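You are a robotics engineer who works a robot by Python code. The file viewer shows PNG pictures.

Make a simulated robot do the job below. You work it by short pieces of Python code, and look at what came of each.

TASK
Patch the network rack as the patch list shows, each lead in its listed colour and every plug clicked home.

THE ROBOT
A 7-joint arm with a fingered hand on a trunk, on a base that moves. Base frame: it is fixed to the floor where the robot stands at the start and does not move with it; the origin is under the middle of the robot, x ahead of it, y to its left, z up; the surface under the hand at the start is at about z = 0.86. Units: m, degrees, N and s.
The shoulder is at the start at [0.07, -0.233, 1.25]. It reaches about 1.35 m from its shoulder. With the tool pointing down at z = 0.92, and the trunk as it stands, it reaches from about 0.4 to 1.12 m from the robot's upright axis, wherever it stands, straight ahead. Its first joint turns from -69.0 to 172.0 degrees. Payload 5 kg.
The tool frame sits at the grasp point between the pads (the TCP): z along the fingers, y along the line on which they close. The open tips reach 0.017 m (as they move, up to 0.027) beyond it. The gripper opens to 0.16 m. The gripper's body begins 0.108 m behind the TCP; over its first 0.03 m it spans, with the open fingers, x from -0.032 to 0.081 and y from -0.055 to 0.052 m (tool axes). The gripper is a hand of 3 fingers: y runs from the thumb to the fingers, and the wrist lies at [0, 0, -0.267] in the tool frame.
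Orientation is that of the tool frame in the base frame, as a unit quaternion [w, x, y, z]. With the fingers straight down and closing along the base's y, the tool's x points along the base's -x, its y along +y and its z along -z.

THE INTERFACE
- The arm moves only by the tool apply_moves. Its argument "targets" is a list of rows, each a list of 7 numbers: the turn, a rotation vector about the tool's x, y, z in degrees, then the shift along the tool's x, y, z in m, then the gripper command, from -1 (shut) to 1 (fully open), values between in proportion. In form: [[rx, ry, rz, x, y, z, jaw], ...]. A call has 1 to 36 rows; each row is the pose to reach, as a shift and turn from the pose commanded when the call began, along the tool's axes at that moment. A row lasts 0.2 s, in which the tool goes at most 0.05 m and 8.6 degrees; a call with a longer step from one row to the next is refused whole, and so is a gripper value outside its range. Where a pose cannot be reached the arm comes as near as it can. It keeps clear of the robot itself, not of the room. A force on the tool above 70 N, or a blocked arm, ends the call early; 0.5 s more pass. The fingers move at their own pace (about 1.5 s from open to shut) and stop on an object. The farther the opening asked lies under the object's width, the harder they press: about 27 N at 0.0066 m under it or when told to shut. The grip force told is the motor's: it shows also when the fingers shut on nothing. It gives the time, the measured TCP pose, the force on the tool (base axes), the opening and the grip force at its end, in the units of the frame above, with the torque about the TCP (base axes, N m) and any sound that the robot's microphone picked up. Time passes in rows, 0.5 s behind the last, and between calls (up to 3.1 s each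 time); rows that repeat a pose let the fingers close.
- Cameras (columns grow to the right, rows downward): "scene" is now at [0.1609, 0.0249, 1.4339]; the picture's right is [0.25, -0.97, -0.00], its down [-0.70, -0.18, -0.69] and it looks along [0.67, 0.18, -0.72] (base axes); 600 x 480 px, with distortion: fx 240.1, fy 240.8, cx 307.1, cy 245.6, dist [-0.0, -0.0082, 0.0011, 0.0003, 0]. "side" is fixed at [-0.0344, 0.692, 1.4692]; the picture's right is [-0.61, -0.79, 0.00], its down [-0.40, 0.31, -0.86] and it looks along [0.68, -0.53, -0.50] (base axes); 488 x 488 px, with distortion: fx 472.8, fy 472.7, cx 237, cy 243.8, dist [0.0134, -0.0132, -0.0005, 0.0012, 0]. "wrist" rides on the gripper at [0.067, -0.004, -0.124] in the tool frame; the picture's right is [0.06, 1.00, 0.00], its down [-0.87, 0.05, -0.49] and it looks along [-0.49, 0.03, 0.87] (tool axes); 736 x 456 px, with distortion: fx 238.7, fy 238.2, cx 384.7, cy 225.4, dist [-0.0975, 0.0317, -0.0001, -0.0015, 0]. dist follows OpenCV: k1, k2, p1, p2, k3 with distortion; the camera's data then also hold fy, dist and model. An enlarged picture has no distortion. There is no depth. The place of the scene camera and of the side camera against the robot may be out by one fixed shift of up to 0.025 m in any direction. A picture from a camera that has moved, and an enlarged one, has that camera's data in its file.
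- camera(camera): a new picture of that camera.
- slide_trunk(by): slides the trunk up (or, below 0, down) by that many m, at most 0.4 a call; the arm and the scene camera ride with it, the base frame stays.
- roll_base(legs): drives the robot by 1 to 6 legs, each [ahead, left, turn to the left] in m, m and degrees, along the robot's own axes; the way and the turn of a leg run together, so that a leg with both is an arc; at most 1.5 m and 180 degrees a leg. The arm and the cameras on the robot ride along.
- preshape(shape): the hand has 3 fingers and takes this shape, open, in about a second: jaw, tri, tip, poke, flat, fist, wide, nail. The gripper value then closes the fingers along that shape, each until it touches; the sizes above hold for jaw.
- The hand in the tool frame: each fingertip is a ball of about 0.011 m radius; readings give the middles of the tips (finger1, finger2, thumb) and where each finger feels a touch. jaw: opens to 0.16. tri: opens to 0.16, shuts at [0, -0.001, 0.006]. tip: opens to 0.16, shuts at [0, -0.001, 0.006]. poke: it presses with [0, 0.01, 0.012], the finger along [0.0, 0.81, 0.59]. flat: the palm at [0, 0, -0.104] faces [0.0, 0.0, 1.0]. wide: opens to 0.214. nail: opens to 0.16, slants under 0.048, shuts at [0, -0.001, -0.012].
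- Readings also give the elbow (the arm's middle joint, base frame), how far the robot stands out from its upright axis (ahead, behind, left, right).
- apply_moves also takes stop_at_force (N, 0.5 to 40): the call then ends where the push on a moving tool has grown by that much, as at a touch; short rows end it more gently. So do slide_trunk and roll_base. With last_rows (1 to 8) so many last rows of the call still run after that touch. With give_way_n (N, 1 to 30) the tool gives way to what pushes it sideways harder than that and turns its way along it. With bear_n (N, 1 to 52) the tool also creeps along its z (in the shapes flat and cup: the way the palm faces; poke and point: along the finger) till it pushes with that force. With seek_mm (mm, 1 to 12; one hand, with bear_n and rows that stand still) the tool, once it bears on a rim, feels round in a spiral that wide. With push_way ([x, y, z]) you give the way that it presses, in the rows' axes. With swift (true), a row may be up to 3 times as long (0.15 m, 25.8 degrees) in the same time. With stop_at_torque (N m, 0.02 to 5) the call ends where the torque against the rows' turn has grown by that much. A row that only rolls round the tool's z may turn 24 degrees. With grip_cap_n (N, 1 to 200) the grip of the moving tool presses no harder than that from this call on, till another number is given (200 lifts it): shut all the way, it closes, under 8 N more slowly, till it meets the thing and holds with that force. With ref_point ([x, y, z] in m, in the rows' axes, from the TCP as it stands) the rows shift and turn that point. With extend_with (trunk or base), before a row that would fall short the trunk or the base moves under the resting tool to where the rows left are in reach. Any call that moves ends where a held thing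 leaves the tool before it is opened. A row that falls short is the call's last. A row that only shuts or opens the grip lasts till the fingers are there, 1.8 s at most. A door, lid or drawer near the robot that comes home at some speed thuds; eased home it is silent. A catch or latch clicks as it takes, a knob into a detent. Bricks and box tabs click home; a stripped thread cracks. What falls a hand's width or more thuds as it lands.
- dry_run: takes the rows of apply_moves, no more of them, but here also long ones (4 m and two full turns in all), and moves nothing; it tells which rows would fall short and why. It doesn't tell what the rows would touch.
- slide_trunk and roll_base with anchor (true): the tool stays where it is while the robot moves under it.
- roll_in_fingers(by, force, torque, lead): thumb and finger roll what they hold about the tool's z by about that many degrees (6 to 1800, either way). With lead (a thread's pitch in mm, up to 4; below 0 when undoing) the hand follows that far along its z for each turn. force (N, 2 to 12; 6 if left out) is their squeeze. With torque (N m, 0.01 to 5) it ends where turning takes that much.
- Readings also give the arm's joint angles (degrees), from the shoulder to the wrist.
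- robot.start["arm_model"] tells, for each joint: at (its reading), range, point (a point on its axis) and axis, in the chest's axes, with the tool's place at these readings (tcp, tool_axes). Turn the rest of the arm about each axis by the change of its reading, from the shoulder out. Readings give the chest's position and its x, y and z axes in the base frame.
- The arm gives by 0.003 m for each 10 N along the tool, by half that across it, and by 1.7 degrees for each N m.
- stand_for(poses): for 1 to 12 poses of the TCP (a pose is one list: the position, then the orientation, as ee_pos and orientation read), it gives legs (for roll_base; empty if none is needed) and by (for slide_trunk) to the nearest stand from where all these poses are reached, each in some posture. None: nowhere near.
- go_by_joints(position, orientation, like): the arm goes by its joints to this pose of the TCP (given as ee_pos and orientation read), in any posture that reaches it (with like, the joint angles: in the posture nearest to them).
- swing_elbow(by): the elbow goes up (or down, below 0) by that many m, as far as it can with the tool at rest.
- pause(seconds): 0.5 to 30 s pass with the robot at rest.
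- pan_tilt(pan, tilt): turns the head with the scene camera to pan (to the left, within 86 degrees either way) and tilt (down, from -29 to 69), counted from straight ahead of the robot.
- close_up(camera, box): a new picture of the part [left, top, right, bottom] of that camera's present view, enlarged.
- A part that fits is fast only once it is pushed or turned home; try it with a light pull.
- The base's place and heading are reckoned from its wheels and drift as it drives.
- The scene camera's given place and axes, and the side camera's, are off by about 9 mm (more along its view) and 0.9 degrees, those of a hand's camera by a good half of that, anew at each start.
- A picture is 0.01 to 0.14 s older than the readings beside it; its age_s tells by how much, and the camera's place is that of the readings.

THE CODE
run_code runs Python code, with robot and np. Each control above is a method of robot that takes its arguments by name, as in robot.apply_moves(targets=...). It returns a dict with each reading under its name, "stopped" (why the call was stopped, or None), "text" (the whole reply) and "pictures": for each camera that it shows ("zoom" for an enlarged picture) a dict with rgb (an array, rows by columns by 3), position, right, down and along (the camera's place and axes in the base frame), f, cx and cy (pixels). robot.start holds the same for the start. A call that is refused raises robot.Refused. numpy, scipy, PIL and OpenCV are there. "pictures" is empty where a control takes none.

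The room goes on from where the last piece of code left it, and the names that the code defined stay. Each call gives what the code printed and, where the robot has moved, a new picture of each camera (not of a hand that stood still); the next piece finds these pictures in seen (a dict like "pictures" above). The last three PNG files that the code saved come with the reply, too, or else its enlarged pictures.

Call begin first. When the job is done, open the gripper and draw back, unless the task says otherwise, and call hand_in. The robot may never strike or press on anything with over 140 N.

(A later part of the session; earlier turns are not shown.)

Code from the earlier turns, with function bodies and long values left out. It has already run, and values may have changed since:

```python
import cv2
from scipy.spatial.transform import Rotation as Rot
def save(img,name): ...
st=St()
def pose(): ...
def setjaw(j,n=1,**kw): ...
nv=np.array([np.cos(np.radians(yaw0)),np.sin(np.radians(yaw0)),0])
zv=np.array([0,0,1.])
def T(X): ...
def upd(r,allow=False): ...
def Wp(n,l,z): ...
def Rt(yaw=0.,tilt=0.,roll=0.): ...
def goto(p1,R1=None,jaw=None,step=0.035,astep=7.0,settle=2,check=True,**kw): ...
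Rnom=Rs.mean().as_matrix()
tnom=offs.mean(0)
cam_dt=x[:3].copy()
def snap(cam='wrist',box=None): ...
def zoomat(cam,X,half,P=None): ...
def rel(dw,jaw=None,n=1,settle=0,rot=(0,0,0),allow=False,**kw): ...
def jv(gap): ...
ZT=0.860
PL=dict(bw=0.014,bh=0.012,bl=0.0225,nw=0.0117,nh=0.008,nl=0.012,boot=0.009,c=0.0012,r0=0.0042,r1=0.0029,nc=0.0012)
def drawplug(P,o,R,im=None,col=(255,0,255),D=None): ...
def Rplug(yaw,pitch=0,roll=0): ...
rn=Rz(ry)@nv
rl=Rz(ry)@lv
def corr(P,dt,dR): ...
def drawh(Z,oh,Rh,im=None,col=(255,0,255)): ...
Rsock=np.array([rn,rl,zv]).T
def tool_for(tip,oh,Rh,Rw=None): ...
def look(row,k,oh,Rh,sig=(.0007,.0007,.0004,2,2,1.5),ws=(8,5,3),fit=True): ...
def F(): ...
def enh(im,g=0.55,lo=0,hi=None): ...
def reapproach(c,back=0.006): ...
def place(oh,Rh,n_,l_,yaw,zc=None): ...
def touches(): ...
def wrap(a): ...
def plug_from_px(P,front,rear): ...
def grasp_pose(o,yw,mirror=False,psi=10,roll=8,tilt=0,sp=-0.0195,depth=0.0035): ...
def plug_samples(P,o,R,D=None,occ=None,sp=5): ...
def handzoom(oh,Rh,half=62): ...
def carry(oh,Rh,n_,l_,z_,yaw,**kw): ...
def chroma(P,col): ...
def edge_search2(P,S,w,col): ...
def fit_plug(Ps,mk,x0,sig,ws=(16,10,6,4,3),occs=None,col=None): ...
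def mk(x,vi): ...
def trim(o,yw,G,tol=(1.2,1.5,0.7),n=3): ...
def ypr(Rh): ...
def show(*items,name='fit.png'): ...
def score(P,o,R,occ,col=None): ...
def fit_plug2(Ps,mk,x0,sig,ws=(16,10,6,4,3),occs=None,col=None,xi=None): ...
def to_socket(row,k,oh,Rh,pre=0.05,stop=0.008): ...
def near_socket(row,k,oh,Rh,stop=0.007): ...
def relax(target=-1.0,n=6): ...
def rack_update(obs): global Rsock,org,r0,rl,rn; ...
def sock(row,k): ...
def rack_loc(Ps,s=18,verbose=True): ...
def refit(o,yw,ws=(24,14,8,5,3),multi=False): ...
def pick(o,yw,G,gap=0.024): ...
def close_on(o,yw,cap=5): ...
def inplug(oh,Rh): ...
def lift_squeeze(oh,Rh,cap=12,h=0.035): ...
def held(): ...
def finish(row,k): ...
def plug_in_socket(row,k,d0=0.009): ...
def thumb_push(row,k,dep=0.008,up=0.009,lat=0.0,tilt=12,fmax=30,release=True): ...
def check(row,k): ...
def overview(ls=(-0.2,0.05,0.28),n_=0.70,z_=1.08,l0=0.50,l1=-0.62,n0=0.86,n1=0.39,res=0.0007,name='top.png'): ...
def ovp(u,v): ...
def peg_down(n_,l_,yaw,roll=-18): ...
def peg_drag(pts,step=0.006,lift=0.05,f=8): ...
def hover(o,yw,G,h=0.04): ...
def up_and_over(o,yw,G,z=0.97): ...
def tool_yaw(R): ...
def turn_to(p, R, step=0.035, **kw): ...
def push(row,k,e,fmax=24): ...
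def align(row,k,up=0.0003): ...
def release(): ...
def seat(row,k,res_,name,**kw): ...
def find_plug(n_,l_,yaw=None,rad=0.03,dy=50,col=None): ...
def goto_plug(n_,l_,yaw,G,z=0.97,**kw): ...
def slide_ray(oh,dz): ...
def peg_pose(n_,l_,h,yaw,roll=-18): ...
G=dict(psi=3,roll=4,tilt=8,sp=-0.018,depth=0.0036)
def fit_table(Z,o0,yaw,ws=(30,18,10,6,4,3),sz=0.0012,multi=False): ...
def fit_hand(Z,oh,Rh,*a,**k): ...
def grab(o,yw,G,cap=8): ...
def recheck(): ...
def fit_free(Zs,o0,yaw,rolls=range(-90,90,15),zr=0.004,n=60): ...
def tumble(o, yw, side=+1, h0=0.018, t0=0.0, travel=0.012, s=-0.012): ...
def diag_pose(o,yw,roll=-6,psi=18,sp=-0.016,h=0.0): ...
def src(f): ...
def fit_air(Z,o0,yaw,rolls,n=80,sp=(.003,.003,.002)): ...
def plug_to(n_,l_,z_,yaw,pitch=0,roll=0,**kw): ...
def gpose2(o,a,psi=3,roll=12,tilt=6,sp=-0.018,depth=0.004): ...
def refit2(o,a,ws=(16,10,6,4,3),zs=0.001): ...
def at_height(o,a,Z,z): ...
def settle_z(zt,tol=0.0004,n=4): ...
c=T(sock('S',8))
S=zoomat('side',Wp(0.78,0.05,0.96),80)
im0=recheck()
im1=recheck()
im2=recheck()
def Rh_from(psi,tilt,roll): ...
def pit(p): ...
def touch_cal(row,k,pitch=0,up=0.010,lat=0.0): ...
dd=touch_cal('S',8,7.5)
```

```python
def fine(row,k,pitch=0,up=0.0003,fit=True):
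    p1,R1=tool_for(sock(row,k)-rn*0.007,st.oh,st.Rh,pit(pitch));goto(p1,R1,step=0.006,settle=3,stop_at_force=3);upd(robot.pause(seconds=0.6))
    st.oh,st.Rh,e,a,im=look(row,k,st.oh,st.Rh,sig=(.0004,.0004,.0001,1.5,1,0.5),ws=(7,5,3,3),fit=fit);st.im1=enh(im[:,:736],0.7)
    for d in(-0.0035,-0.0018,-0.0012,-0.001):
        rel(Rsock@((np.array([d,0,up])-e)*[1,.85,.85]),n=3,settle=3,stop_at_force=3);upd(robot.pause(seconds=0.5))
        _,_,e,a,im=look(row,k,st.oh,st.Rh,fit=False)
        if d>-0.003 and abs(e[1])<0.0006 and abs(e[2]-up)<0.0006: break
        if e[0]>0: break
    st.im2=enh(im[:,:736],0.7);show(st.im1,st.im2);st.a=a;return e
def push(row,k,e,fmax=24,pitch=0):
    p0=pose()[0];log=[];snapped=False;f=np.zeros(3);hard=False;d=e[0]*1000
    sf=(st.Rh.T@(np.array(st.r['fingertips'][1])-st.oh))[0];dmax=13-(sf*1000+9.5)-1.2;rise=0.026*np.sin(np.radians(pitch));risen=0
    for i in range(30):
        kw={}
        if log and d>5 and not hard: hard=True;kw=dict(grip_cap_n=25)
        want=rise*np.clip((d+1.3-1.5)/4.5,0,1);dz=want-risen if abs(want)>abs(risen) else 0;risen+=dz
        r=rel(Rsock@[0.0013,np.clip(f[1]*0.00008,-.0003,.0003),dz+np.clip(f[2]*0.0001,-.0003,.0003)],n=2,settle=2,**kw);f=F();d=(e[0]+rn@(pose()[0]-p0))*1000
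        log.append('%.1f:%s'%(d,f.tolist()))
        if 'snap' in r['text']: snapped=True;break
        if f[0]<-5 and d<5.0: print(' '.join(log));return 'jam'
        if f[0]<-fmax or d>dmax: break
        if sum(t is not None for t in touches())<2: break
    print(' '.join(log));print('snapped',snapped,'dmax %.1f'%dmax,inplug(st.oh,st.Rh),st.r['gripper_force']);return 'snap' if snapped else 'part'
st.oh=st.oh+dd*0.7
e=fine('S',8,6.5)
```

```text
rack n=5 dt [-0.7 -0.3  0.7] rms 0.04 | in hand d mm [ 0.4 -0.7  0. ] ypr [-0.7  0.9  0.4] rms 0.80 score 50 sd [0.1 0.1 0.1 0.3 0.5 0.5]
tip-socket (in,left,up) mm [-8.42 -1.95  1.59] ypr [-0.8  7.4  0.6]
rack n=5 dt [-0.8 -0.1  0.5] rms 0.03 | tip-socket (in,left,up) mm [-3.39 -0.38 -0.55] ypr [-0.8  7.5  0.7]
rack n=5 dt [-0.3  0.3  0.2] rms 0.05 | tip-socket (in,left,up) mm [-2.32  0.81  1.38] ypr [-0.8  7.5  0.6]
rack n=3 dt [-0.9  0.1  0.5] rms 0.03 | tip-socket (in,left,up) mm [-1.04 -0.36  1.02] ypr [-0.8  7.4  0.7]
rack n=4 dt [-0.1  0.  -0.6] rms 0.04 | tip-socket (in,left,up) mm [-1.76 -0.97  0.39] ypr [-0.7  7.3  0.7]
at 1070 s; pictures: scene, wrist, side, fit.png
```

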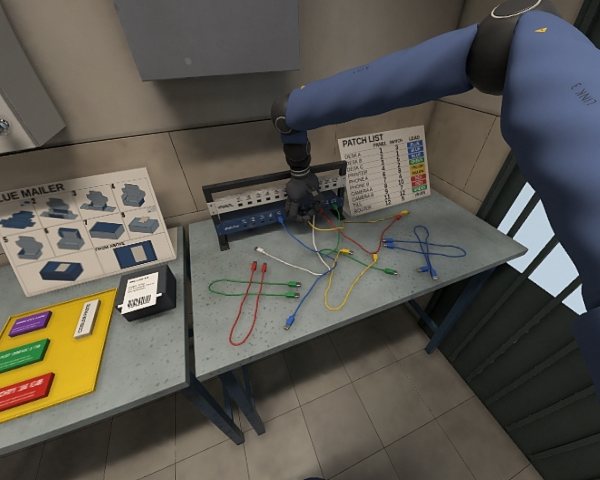

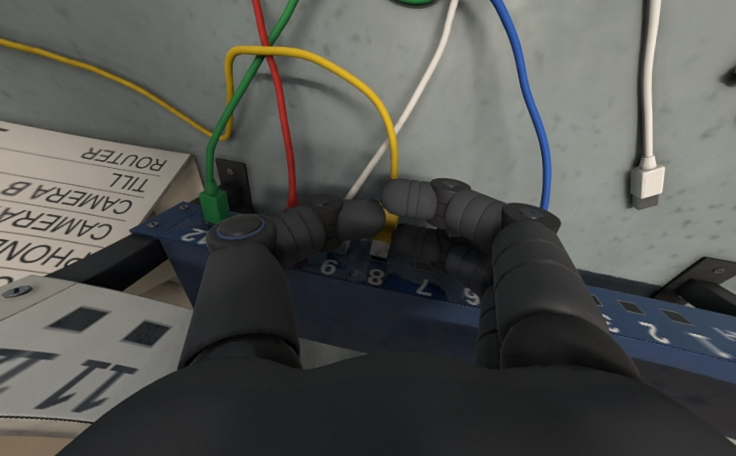

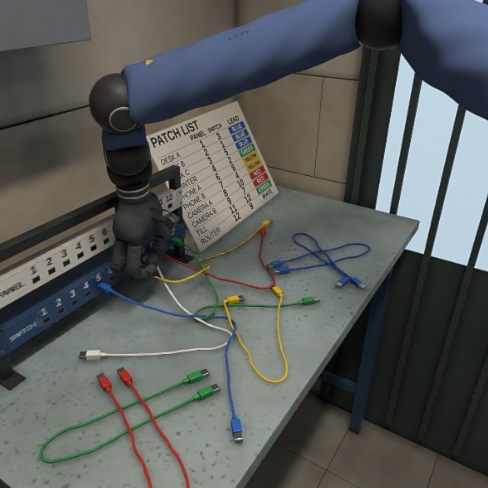

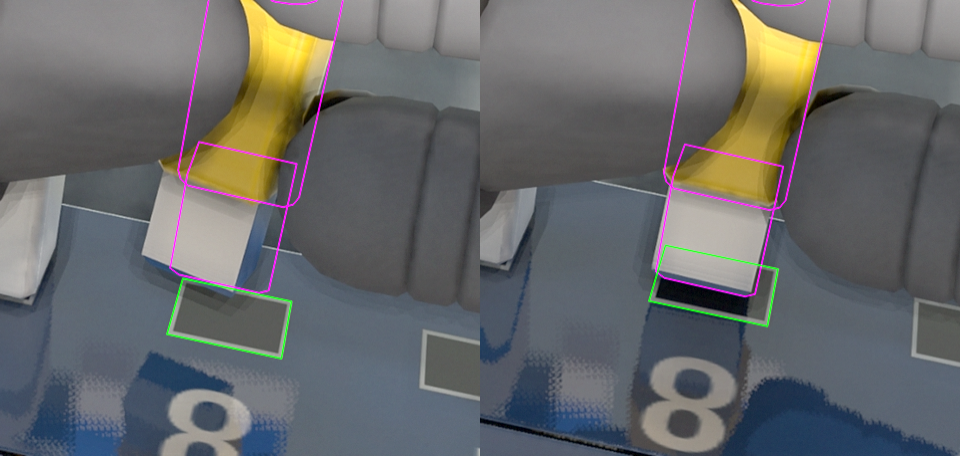

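```python
ims=[]
for i in range(3):
    upd(robot.pause(seconds=0.8));print(st.r['gripper_force'],st.r['fingertips'],touches(),F())
    oh_,Rh_,e,a,im=look('S',8,st.oh,st.Rh,sig=(.0006,.0006,.0001,2,2,4),ws=(8,5,3,3));ims.append(enh(im[:,:736],0.7))
show(*ims)
```

```text
10.1 [[0.0146, 0.0054, -0.0137], [-0.0149, 0.0119, -0.0113], [0.0002, -0.0148, -0.0121]] [None, array([-0.0087,  0.0055, -0.0013]), array([-0.0072, -0.0075, -0.0016])] [-0.1 -0.2  0.1]
rack n=4 dt [-0.1  0.  -0.5] rms 0.05 | in hand d mm [1.  0.1 0. ] ypr [-2.2  4.2  0.6] rms 0.30 score 92 sd [0.1 0.1 0.1 0.2 0.3 0.7]
tip-socket (in,left,up) mm [-3.1  -2.13  2.59] ypr [-3.  11.5  1.5]
10.1 [[0.0146, 0.0054, -0.0137], [-0.0149, 0.0119, -0.0113], [0.0002, -0.0148, -0.0121]] [None, array([-0.0087,  0.006 , -0.0017]), array([-0.0077, -0.0092, -0.0016])] [ 0.2 -0.1  0. ]
rack n=4 dt [-0.1 -0.  -0.6] rms 0.04 | in hand d mm [1.  0.1 0. ] ypr [-2.2  4.2  0.6] rms 0.32 score 92 sd [0.1 0.1 0.1 0.2 0.3 0.7]
tip-socket (in,left,up) mm [-3.05 -2.15  2.55] ypr [-3.  11.5  1.6]
9.7 [[0.0146, 0.0054, -0.0137], [-0.0149, 0.0119, -0.0113], [0.0002, -0.0148, -0.0121]] [None, array([-0.0093,  0.0054, -0.0011]), array([-0.0066, -0.0078, -0.0006])] [ 0.1 -0.3 -0.1]
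rack n=4 dt [-0.1 -0.  -0.6] rms 0.04 | in hand d mm [1.  0.1 0. ] ypr [-2.2  4.2  0.6] rms 0.30 score 92 sd [0.1 0.1 0.1 0.2 0.3 0.7]
tip-socket (in,left,up) mm [-3.06 -2.14  2.56] ypr [-3.  11.5  1.6]
at 1073 s; pictures: scene, wrist, side, fit.png
```

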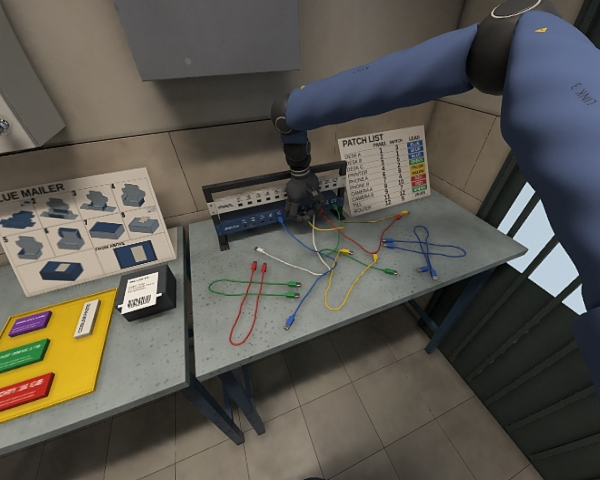

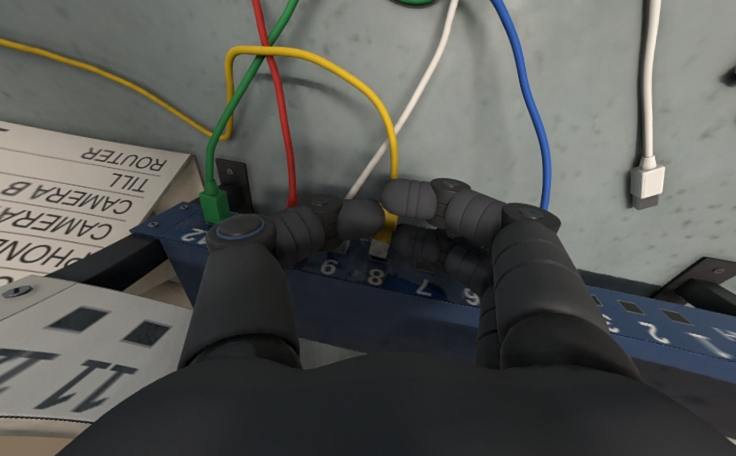

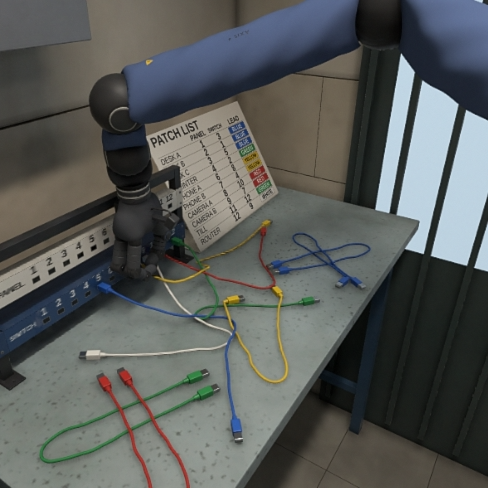

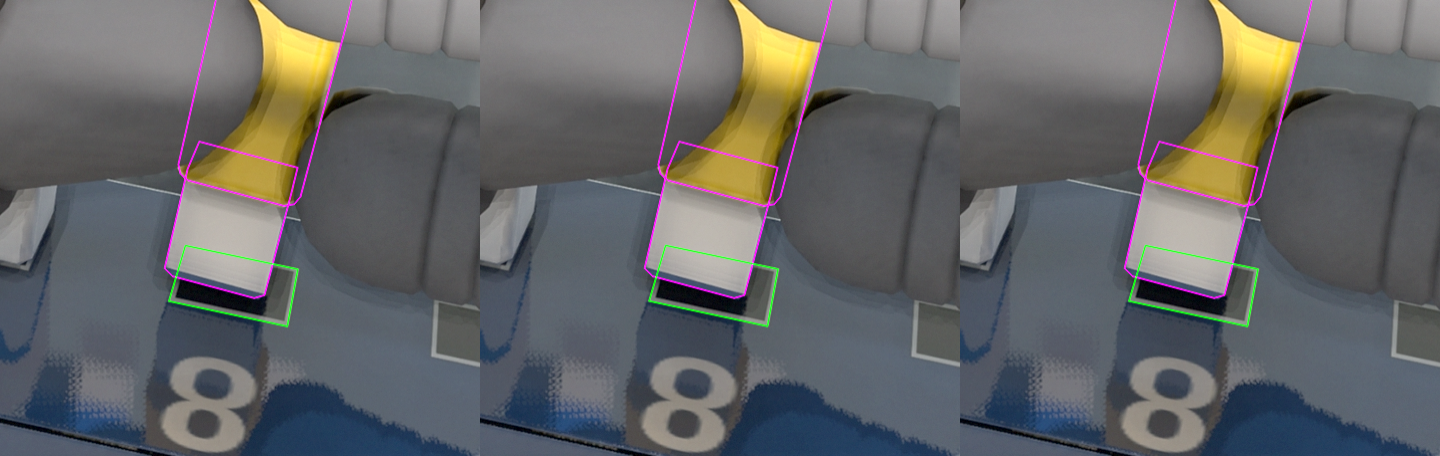

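```python
st.oh,st.Rh=oh_,Rh_
p,R=pose();tip=p+R@(st.oh+st.Rh[:,0]*PL['nl']);p1,R1=tool_for(tip+Rsock@[-0.001,0.0015,-0.0015],st.oh,st.Rh,pit(9))
goto(p1,R1,step=0.002,astep=1.5,settle=3,stop_at_force=3);upd(robot.pause(seconds=0.6))
def home_in(row,k,up=0.0002,ds=(-0.003,-0.002,-0.0015,-0.0012,-0.0012),fit=False):
    for d in ds:
        oh_,Rh_,e,a,im=look(row,k,st.oh,st.Rh,sig=(.0003,.0003,.0001,1,.5,1),ws=(5,3,3),fit=fit)
        if fit: st.oh,st.Rh=oh_,Rh_
        if (e[0]>-0.0028 and abs(e[1])<0.0006 and abs(e[2]-up)<0.0006) or e[0]>0: break
        rel(Rsock@((np.array([d,0,up])-e)*[.8,.75,.75]),n=3,settle=3,stop_at_force=3);upd(robot.pause(seconds=0.5))
    else: _,_,e,a,im=look(row,k,st.oh,st.Rh,fit=False)
    st.im2=enh(im[:,:736],0.7);st.a=a;return e
e=home_in('S',8,fit=True);show(st.im2)
```

```text
rack n=5 dt [-1.4 -1.1 -0.9] rms 0.06 | in hand d mm [ 0. -0.  0.] ypr [-0.2  0.1  0.2] rms 0.34 score 96 sd [0.1 0.1 0.1 0.2 0.3 0.8]
tip-socket (in,left,up) mm [-3.43 -0.38  1.03] ypr [-0.4  9.2  0.4]
rack n=5 dt [-1.6  0.1  0. ] rms 0.06 | in hand d mm [0. 0. 0.] ypr [ 0.   0.2 -0.1] rms 0.37 score 95 sd [0.1 0.1 0.1 0.2 0.3 0.6]
tip-socket (in,left,up) mm [-2.99 -0.19 -0.45] ypr [-0.5  9.4  0.2]
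rack n=5 dt [-0.7  0.6  1.1] rms 0.05 | in hand d mm [0. 0. 0.] ypr [ 0.  -0.1  0.3] rms 0.36 score 96 sd [0.1 0.1 0.1 0.2 0.3 0.8]
tip-socket (in,left,up) mm [-1.94  0.86  0.27] ypr [-0.4  9.5  0.6]
rack n=5 dt [-1.2 -0.   1.2] rms 0.05 | in hand d mm [ 0. -0.  0.] ypr [ 0.1  0.  -0.3] rms 0.32 score 96 sd [0.1 0.1 0.1 0.2 0.3 0.6]
tip-socket (in,left,up) mm [-1.67  0.04  1.18] ypr [-0.4  9.5  0.1]
rack n=5 dt [-0.4  0.8 -0.1] rms 0.06 | in hand d mm [-0.  0.  0.] ypr [-0.1 -0.   0.3] rms 0.28 score 96 sd [0.1 0.1 0.1 0.2 0.3 0.8]
tip-socket (in,left,up) mm [-1.43 -0.76 -0.09] ypr [-0.4  9.4  0.4]
rack n=5 dt [-1.   0.1  1.4] rms 0.06 | tip-socket (in,left,up) mm [-1.65  0.66  0.22] ypr [-0.4  9.3  0.5]
at 1084 s; pictures: scene, wrist, side, fit.png
```

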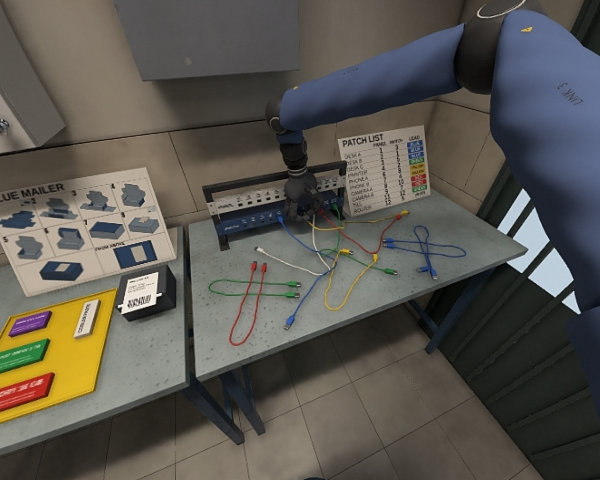

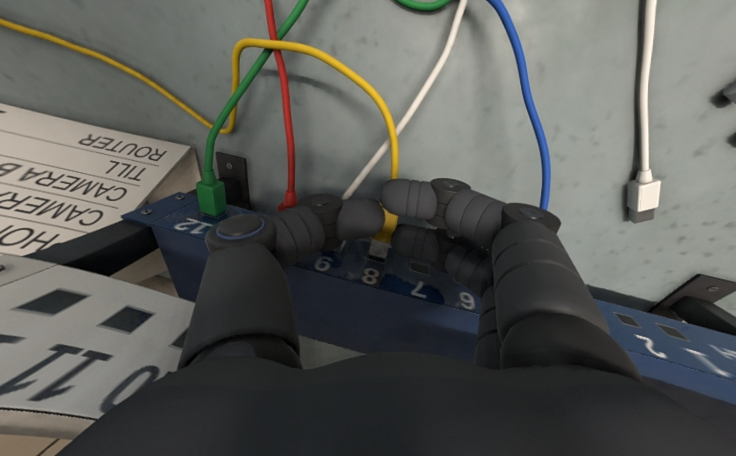

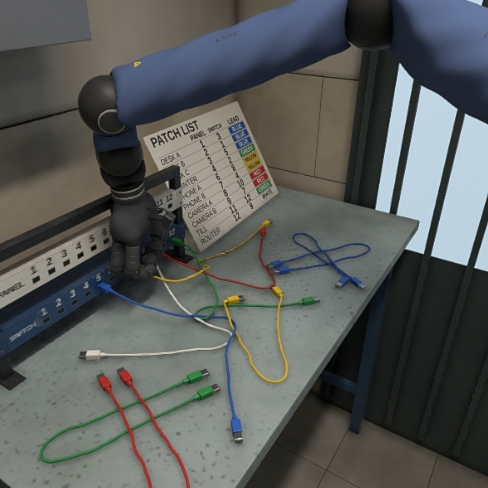

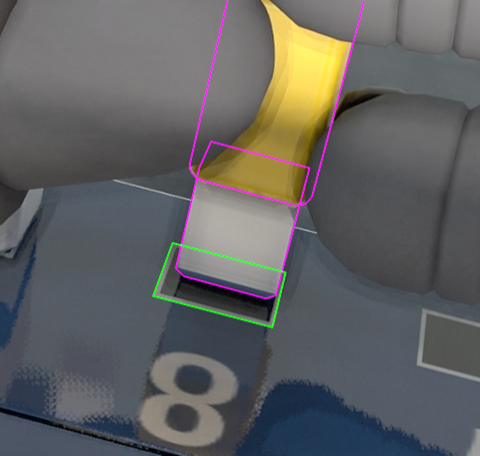

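```python
def ease(e,dto,pitch=0,dtilt=0,jam=4.0,step=0.001):
    p0=pose()[0];log=[];f=np.zeros(3);d=e[0]*1000;rise=0.026*np.sin(np.radians(pitch));risen=0;tl=0
    for i in range(14):
        fr=np.clip((d+1-1.5)/4.5,0,1);dz=max(fr-risen,0)*rise;dt=max(fr-risen,0)*dtilt;risen=max(risen,fr)
        p,R=pose();piv=R@np.array([-0.008,0,-0.001]);rot=-rl*dt;sh=piv-Rot.from_rotvec(np.radians(rot)).apply(piv)
        r=rel(sh+Rsock@[step,np.clip(f[1]*0.00012,-.0003,.0003),dz+np.clip(f[2]*0.00015,-.0003,.0003)],rot=rot,n=2,settle=3);f=F();d=(e[0]+rn@(pose()[0]-p0))*1000
        log.append('%.1f:%s'%(d,f.tolist()))
        if (f[0]<-jam and d<2.5) or f[0]<-7 or d>dto or sum(t is not None for t in touches())<2: break
    print(' '.join(log),touches());return e+Rsock.T@(pose()[0]-p0)
e2=ease(e,5.5,9,4)
_,_,e_,a_,im=look('S',8,st.oh,st.Rh,fit=False);show(enh(im[:,:736],0.7))
```

```text
-1.1:[0.2, -0.1, -0.0] -0.3:[-0.8, 0.2, 0.9] 0.1:[-2.3, -0.3, 2.0] 0.8:[-4.1, 0.1, 1.7] [None, array([-0.0079,  0.0063, -0.0008]), array([-0.0063, -0.0122, -0.0023])]
rack n=4 dt [-1.2 -0.3 -0.7] rms 0.06 | tip-socket (in,left,up) mm [ 1.11 -0.11  0.98] ypr [-0.4  9.4  0.3]
at 1089 s; pictures: scene, wrist, side, fit.png
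```

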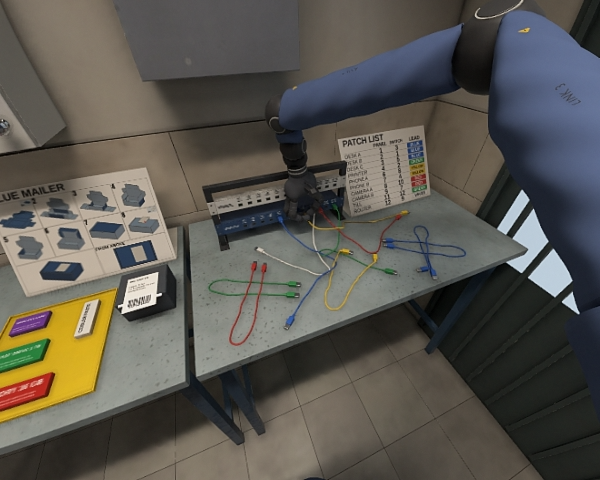

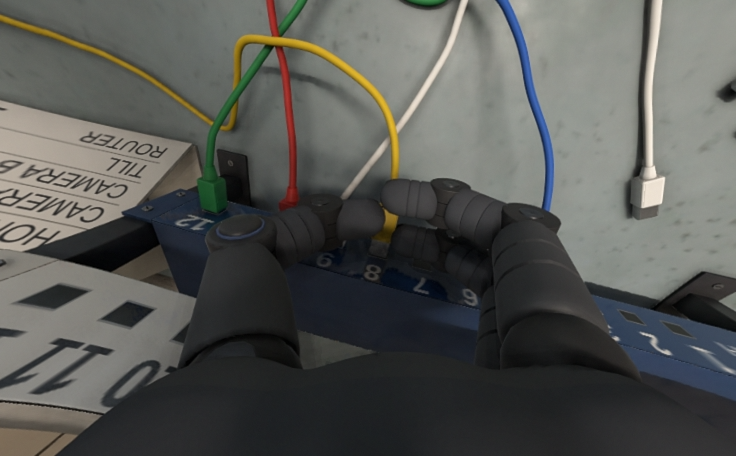

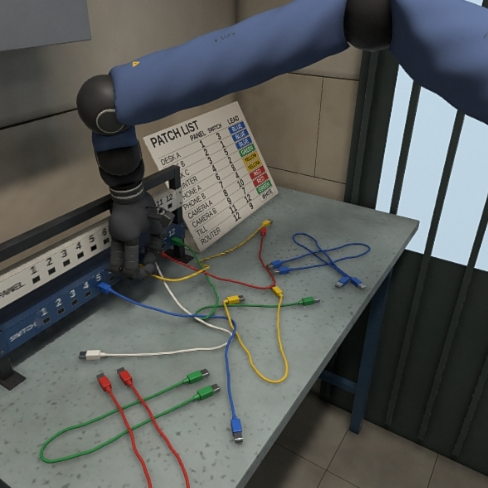

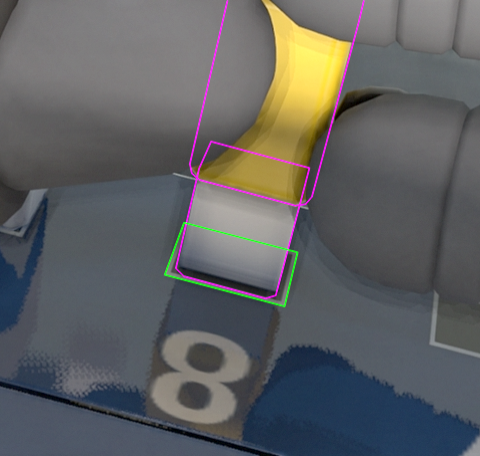

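```python
def rot_about(X,rot,d=(0,0,0),n=3,settle=3,**kw):
    p,R=pose();piv=np.array(X)-p;sh=piv-Rot.from_rotvec(np.radians(rot)).apply(piv)
    return rel(sh+np.array(d),rot=rot,n=n,settle=settle,**kw)
p,R=pose();tip=p+R@(st.oh+st.Rh[:,0]*PL['nl'])
rot_about(tip,-rn*3.5+rl*2.0);upd(robot.pause(seconds=0.5));print(F(),touches())
_,_,e_,a_,im=look('S',8,st.oh,st.Rh,fit=False);im0=enh(im[:,:736],0.7)
e2=ease(e_,4.5,7,3,jam=5)
_,_,e_,a_,im=look('S',8,st.oh,st.Rh,fit=False);show(im0,enh(im[:,:736],0.7))
```

```text
[-2.1 -1.  -0.7] [None, array([-0.0089,  0.0058, -0.0017]), array([-0.0065, -0.0074, -0.0015])]
rack n=3 dt [-0.1 -1.2 -0.3] rms 0.02 | tip-socket (in,left,up) mm [1.94 0.86 1.66] ypr [ 0.5  7.3 -3. ]
STOPPED: stopped in row 4: the held thing left the tool; the commanded pose is now the measured one
Traceback (most recent call last):
  File "code114", line 7, in <module>
    e2=ease(e_,4.5,7,3,jam=5)
  File "code113", line 6, in ease
    r=rel(sh+Rsock@[step,np.clip(f[1]*0.00012,-.0003,.0003),dz+np.clip(f[2]*0.00015,-.0003,.0003)],rot=rot,n=2,settle=3);f=F();d=(e[0]+rn@(pose()[0]-p0))*1000
  File "code20", line 5, in rel
    return upd(robot.apply_moves(targets=[[*map(float,rv*f),*map(float,d*f),float(jaw)] for f in fr],**kw),allow=allow or 'stop_at_force' in kw)
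  File "code11", line 9, in upd
    if not (allow or st.allow): raise Halt(r['stopped'])
                                ^^^^^^^^^^^^^^^^^^^^^^^^
Halt: stopped in row 4: the held thing left the tool; the commanded pose is now the measured one
at 1093 s; pictures: scene, wrist, side, 1439_zoom.png, 1440_zoom.png
```

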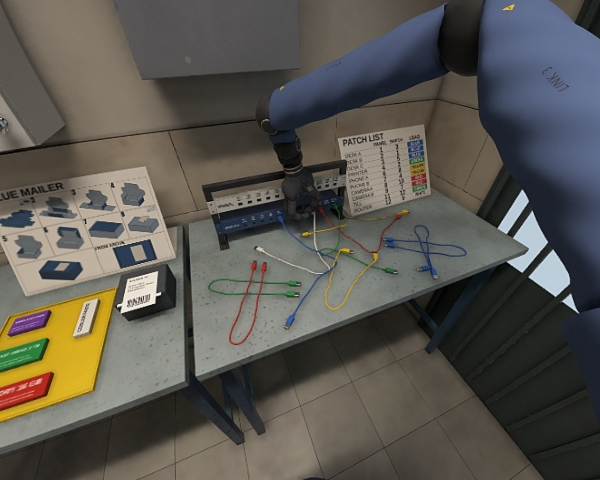

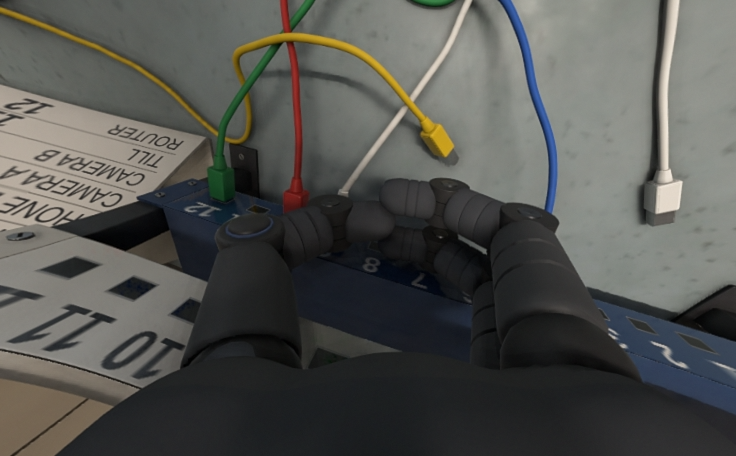

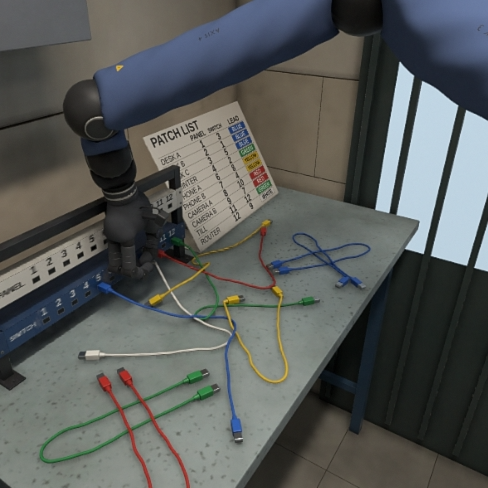

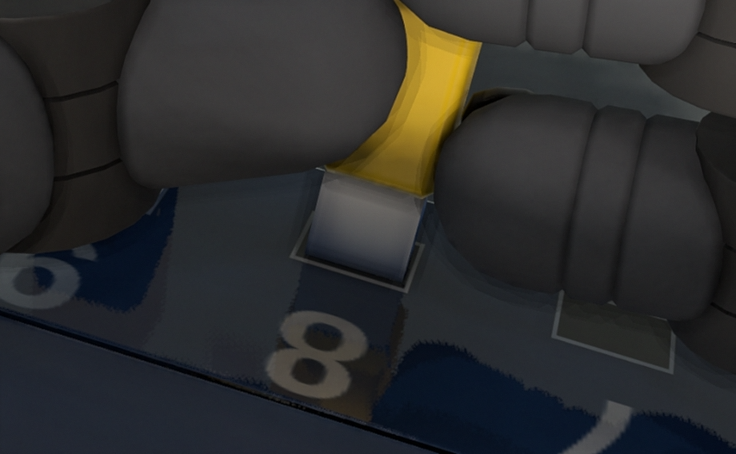

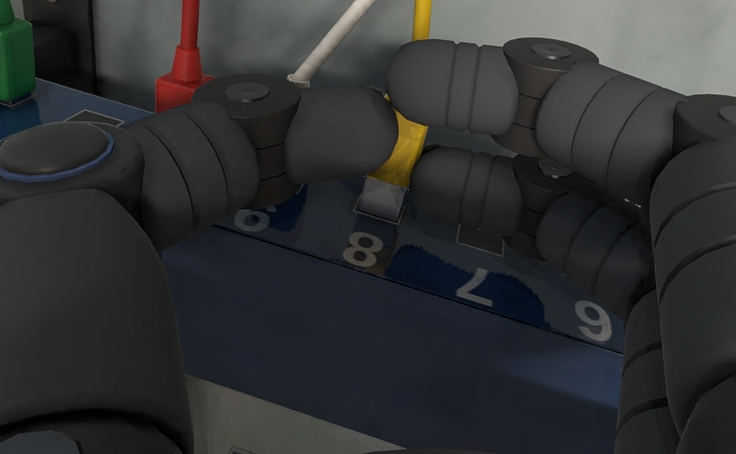

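```python
upd(robot.pause(seconds=0.5),allow=True);st.jaw=-1
W=snap();o1,yw=plug_from_px(W,(447,152),(428,127));print(T(o1),yw)
rel(Rsock@[-0.02,0,0.008],n=4,settle=1);rel(Rsock@[-0.03,0,0.02],n=3,settle=1,jaw=jv(0.046))
print(st.r['joint angles'],T(st.r['elbow']))
p,R=grasp_pose(o1,yw,**G);print(T(p))
goto(Wp(0.735,0.07,0.95),Rt(20,10,0),settle=3);upd(robot.pause(seconds=0.8))
Z=zoomat('wrist',o1-0.008*Rplug(yw)[:,0],62)
o1,a1=fit_free([Z],o1,yw,rolls=(-30,-15,0,15,30,45))
show(enh(Z['rgb'],0.7),drawplug(Z,o1,Rplug(*a1),enh(Z['rgb'],0.7)))
```

```text
[0.7756 0.1059 0.866 ] 53.57386862452222
[115.4, 17.6, -123.7, 91.3, -74.2, 15.5, 46.4] [ 0.4311 -0.0951  1.4605]
[0.7601 0.0859 0.8648]
95 [0.7781 0.1048 0.8685] [ 50.5 -22.2  54.1] 0.66
90 [0.7785 0.1056 0.8681] [ 54.4 -16.   55.3] 0.71
87 [0.7799 0.1063 0.8662] [ 51.1 -20.8 -27.2] 0.80
at 1099 s; pictures: scene, wrist, side, fit.png
```

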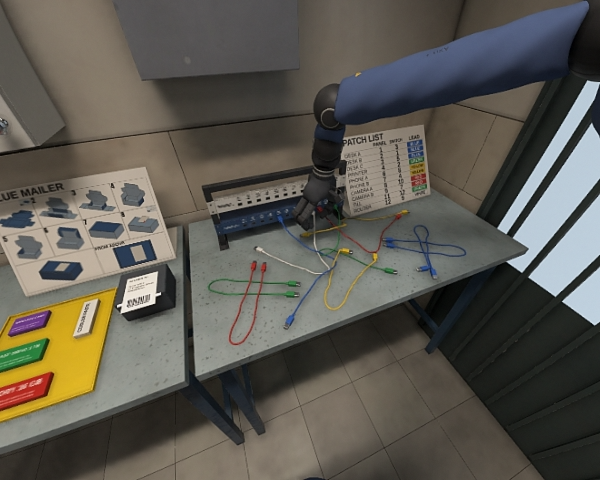

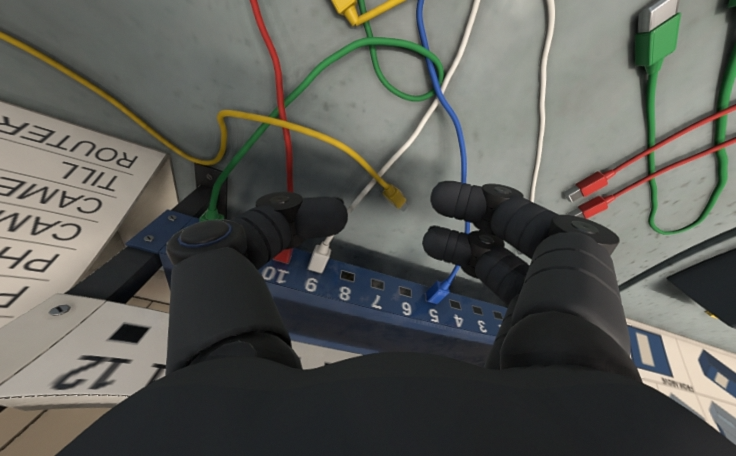

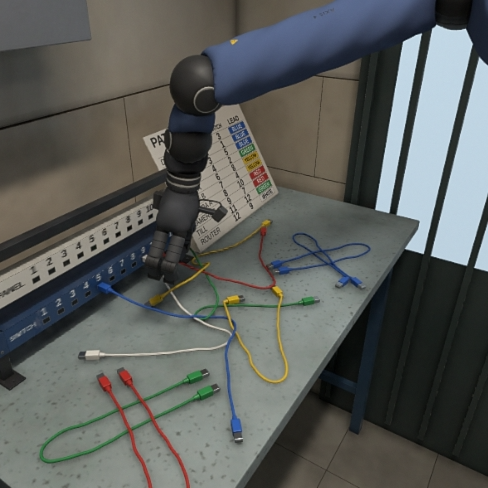

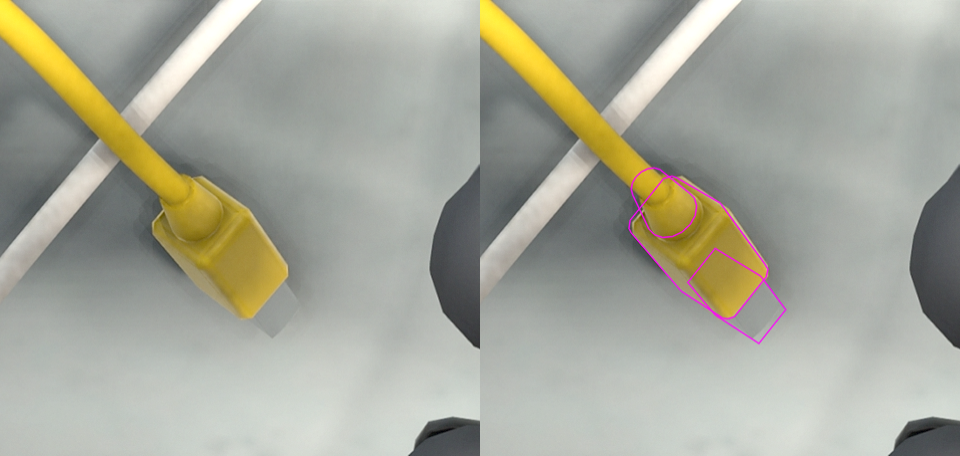

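```python
goto(Wp(0.68,0.07,1.05),Rt(0,0),settle=0)
overview(ls=(0.25,0.03,-0.17,-0.36),n_=0.68,l0=0.46,l1=-0.60,res=0.0007)
print(st.r['joint angles'],T(st.r['elbow']))
```

```text
[126.6, 35.2, -146.7, 66.0, -79.1, 39.9, 3.7] [ 0.288  -0.2312  1.5036]
at 1113 s; pictures: scene, wrist, side, top.png
```

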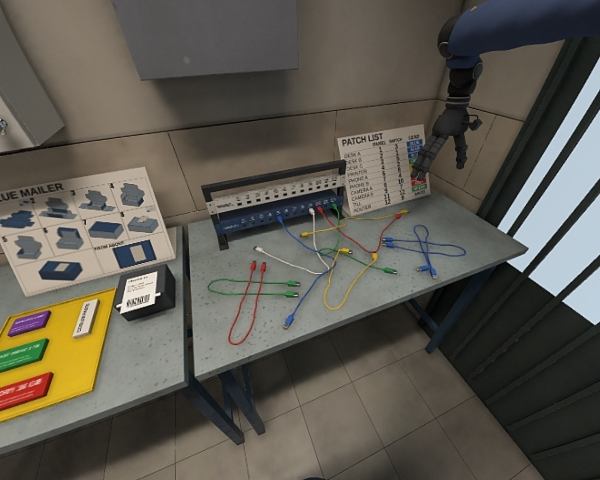

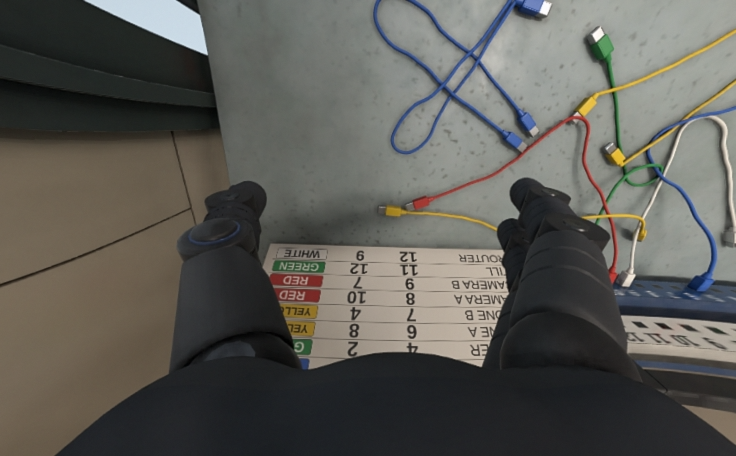

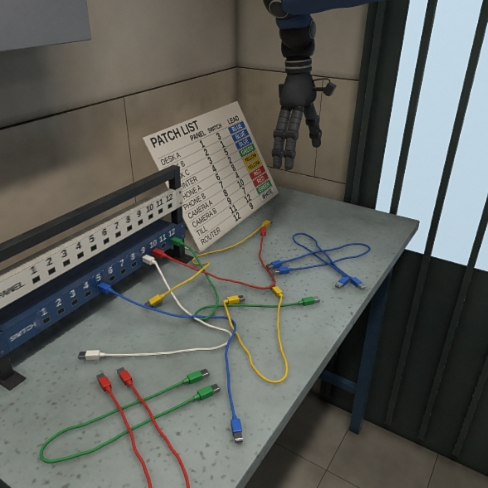

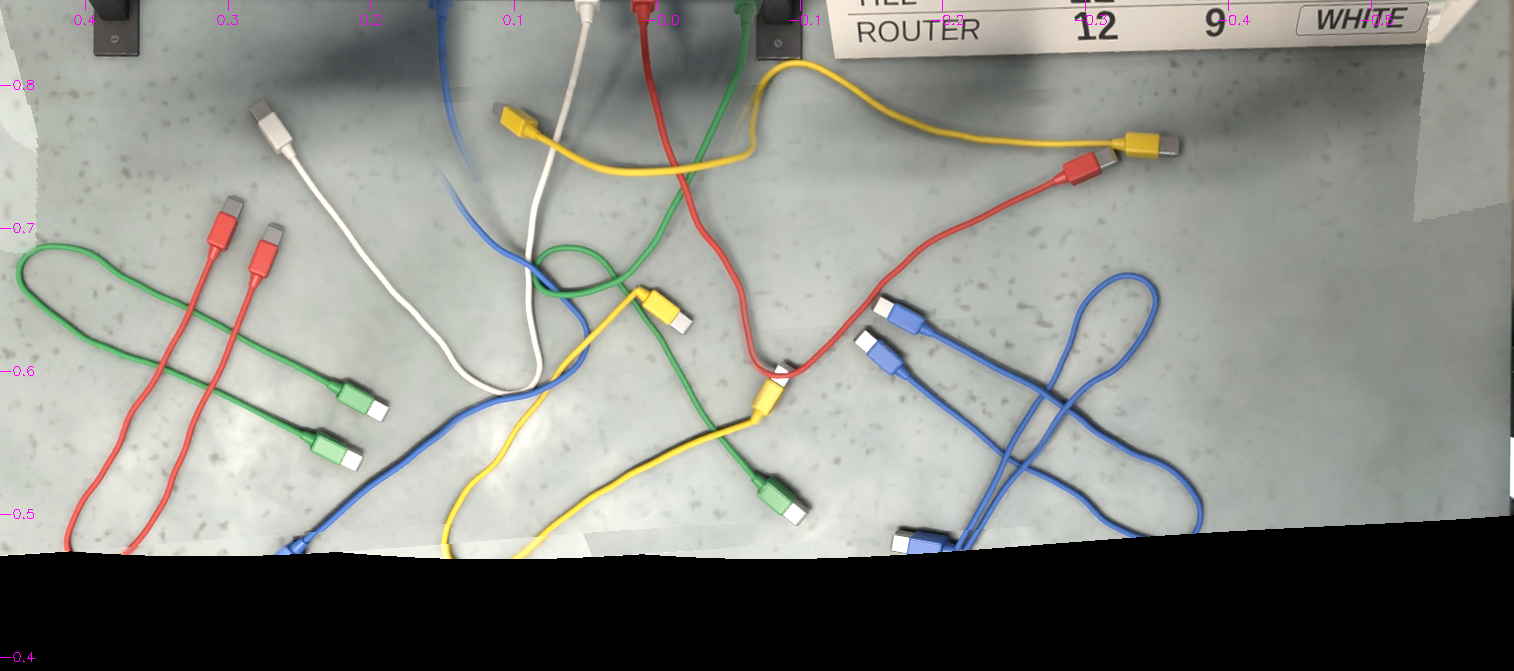

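```python
st.col='yellow'
o=ovp(1158,145);yw=-90.
def mpose(o,yw,psi=0,roll=12,tilt=0,sp=-0.009,h=0.0068):
    # mirrored: camera on the nose side, pinch between thumb and finger2
    R=Rt(yw+180+psi,tilt,roll);c=np.array([-0.0076,-0.0011,-0.0020]);X=o+Rplug(yw)@[sp,0,0];X[2]=ZT+h+0.002;return X-R@c,R
p,R=mpose(o,yw);print(T(p))
turn_to(Wp(0.70,-0.35,1.0),R);goto(p+[0,0,0.07]-nv*0.01,R,jaw=jv(0.022),settle=3,grip_cap_n=5);upd(robot.pause(seconds=1))
o,yw,Z=refit(o,yw,multi=True)
S=zoomat('side',Wp(0.78,-0.34,0.92),60)
show(drawplug(Z,o,Rplug(yw),enh(Z['rgb'],0.7)),cv2.resize(S['rgb'],(736,736))[140:596])
```

```text
[ 0.7578 -0.3492  0.8666]
plug [ 0.7573 -0.3497  0.8664] yaw -93.5 rms 0.58 sc 137 dz 0.9 |
at 1120 s; pictures: scene, wrist, side, fit.png
```

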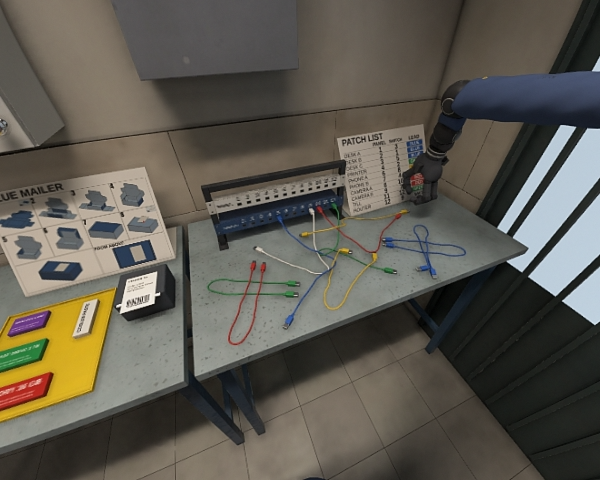

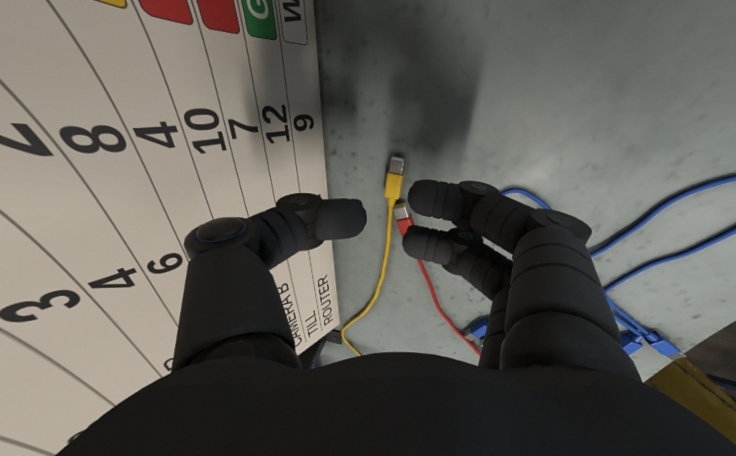

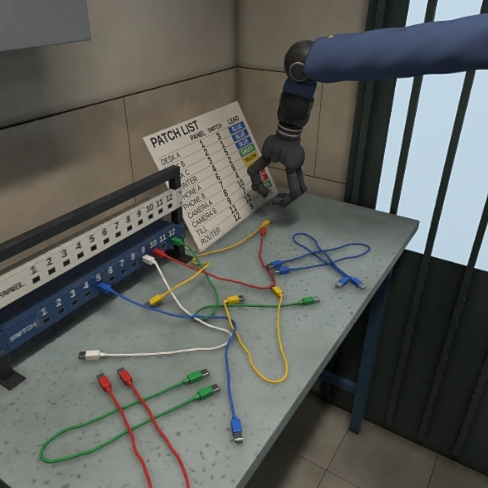

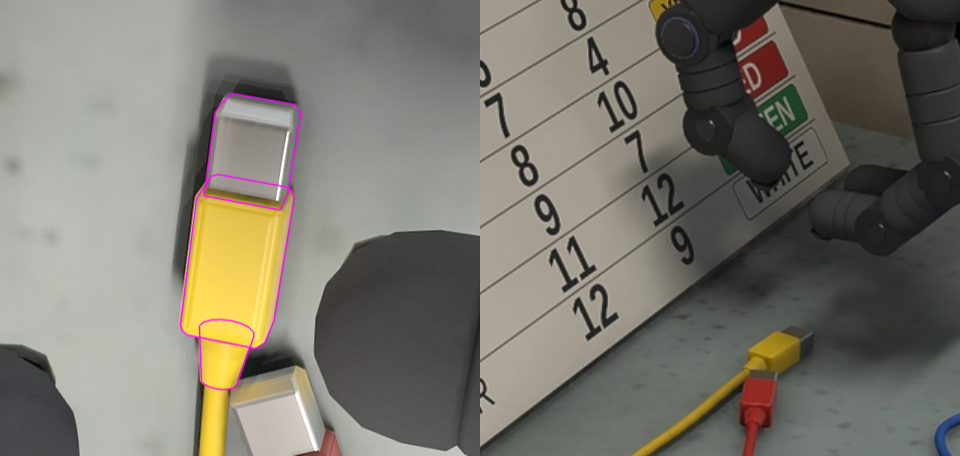

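```python
def to_table(back=0.0008,dmax=0.012):
    r=rel([0,0,-dmax],n=int(dmax/0.0008),stop_at_force=1.8);p,R=pose();t=touches()
    print('table?',T(p),[None if x is None else T(p+R@x).round(4).tolist() for x in t],r['force'])
    if back: rel([0,0,back],n=1,settle=2)
p,R=mpose(o,yw,roll=10,sp=-0.008);goto(p+[0,0,0.02],R,step=0.015,settle=3,stop_at_force=3);upd(robot.pause(seconds=0.6))
o,yw,Z=refit(o,yw,multi=True);p,R=mpose(o,yw,roll=10,sp=-0.008)
goto(p+[0,0,0.004],R,step=0.008,settle=3,stop_at_force=2);to_table()
setjaw(-1,n=1,grip_cap_n=5);upd(robot.pause(seconds=2));print('grip',st.r['gripper_force'],st.r['fingertips'],touches())
Z=zoomat('wrist',o-0.008*Rplug(yw)[:,0],62);st.oh,st.Rh=Z['tR'].T@(o-Z['tp']),Z['tR'].T@Rplug(yw);print(st.oh*1000)
rel([0,0,0.02],n=5,settle=2);upd(robot.pause(seconds=1.5));print('grip',st.r['gripper_force'],st.r['fingertips'],touches())
Z2=handzoom(st.oh,st.Rh)
show(drawh(Z,st.oh,st.Rh,enh(Z['rgb'],0.7)),drawh(Z2,st.oh,st.Rh,enh(Z2['rgb'],0.7)))
```

```text
plug [ 0.7561 -0.3493  0.8665] yaw -93.3 rms 0.68 sc 182 dz 1.3 | STOPPED: stopped in row 15: the force on the tool changed by as much as was asked; the commanded pose now lies on the row's line, as far along as the tool got
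table? [ 0.756  -0.3495  0.8632] [None, [0.7342, -0.3337, 0.8607], None] [-1.1, -0.6, 1.5]
grip 5.4 [[0.0148, 0.0141, -0.0127], [-0.0155, 0.0139, -0.0119], [0.0003, -0.0177, -0.0144]] [array([ 0.0148,  0.0063, -0.0046]), array([-0.0127,  0.0053, -0.0088]), array([ 0.    , -0.0087, -0.0077])]
[ 0.8029 -2.9429 -2.2998]
grip 5.2 [[0.0149, 0.0118, -0.0127], [-0.0157, 0.0132, -0.0114], [0.0, -0.0171, -0.0136]] [array([ 0.0136,  0.0054, -0.0029]), array([-0.0093,  0.0048, -0.0024]), array([-0.0058, -0.009 , -0.0013])]
at 1136 s; pictures: scene, wrist, side, fit.png
```

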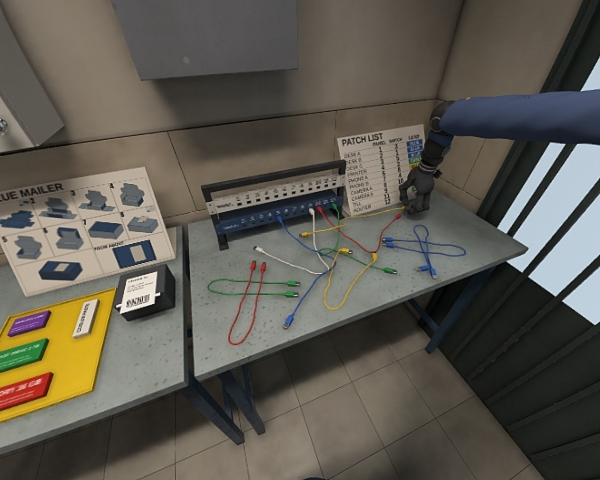

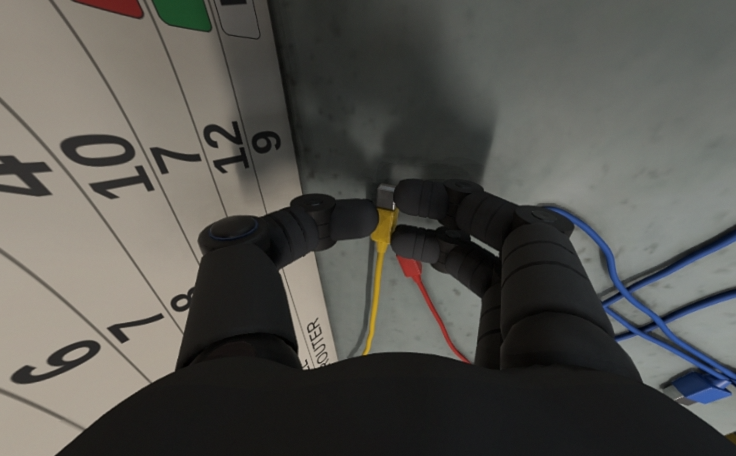

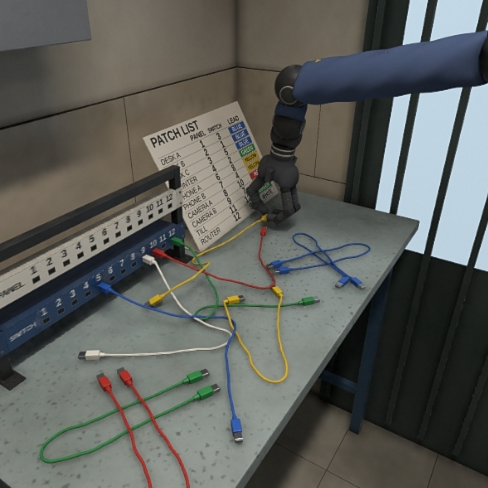

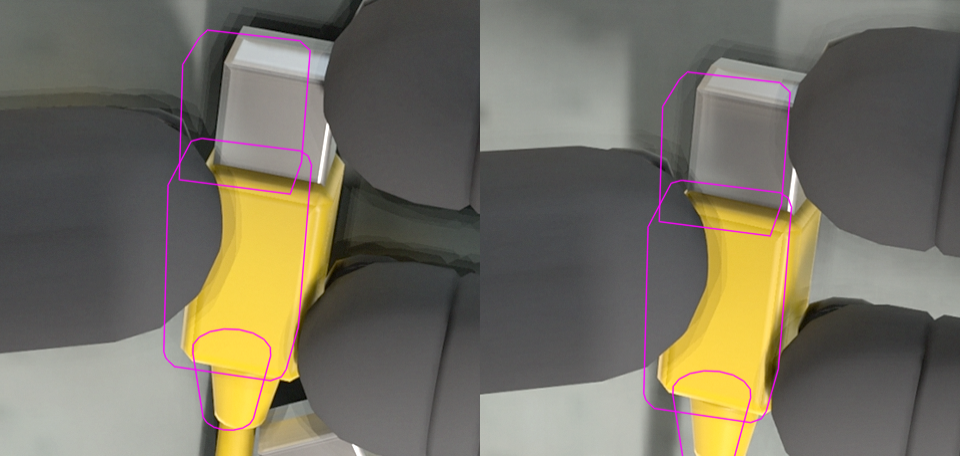

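```python
goto(Wp(0.745,-0.39,0.92),Rt(88,-5,8),step=0.012,settle=0);held()
goto(Wp(0.64,-0.45,0.96),Rt(78,-12,4),step=0.014,settle=2);held();print(touches())
A=snap('scene',[270,170,470,330])
goto(Wp(0.53,-0.46,1.02),Rt(66,-20,0),step=0.012,settle=2);held();print(touches(),T(st.r['elbow']))
B_=snap('scene',[270,170,470,330])
save(np.hstack([A['rgb'],B_['rgb']]),'a.png')
```

```text
[array([ 0.0129,  0.0036, -0.0009]), array([-0.01  ,  0.0048, -0.003 ]), array([-0.0039, -0.0092, -0.0026])]
[array([ 0.013 ,  0.0049, -0.0016]), array([-0.0109,  0.0051, -0.0032]), array([-0.0055, -0.0098, -0.002 ])] [ 0.1639 -0.3292  1.4578]
at 1144 s; pictures: scene, wrist, side, a.png
```

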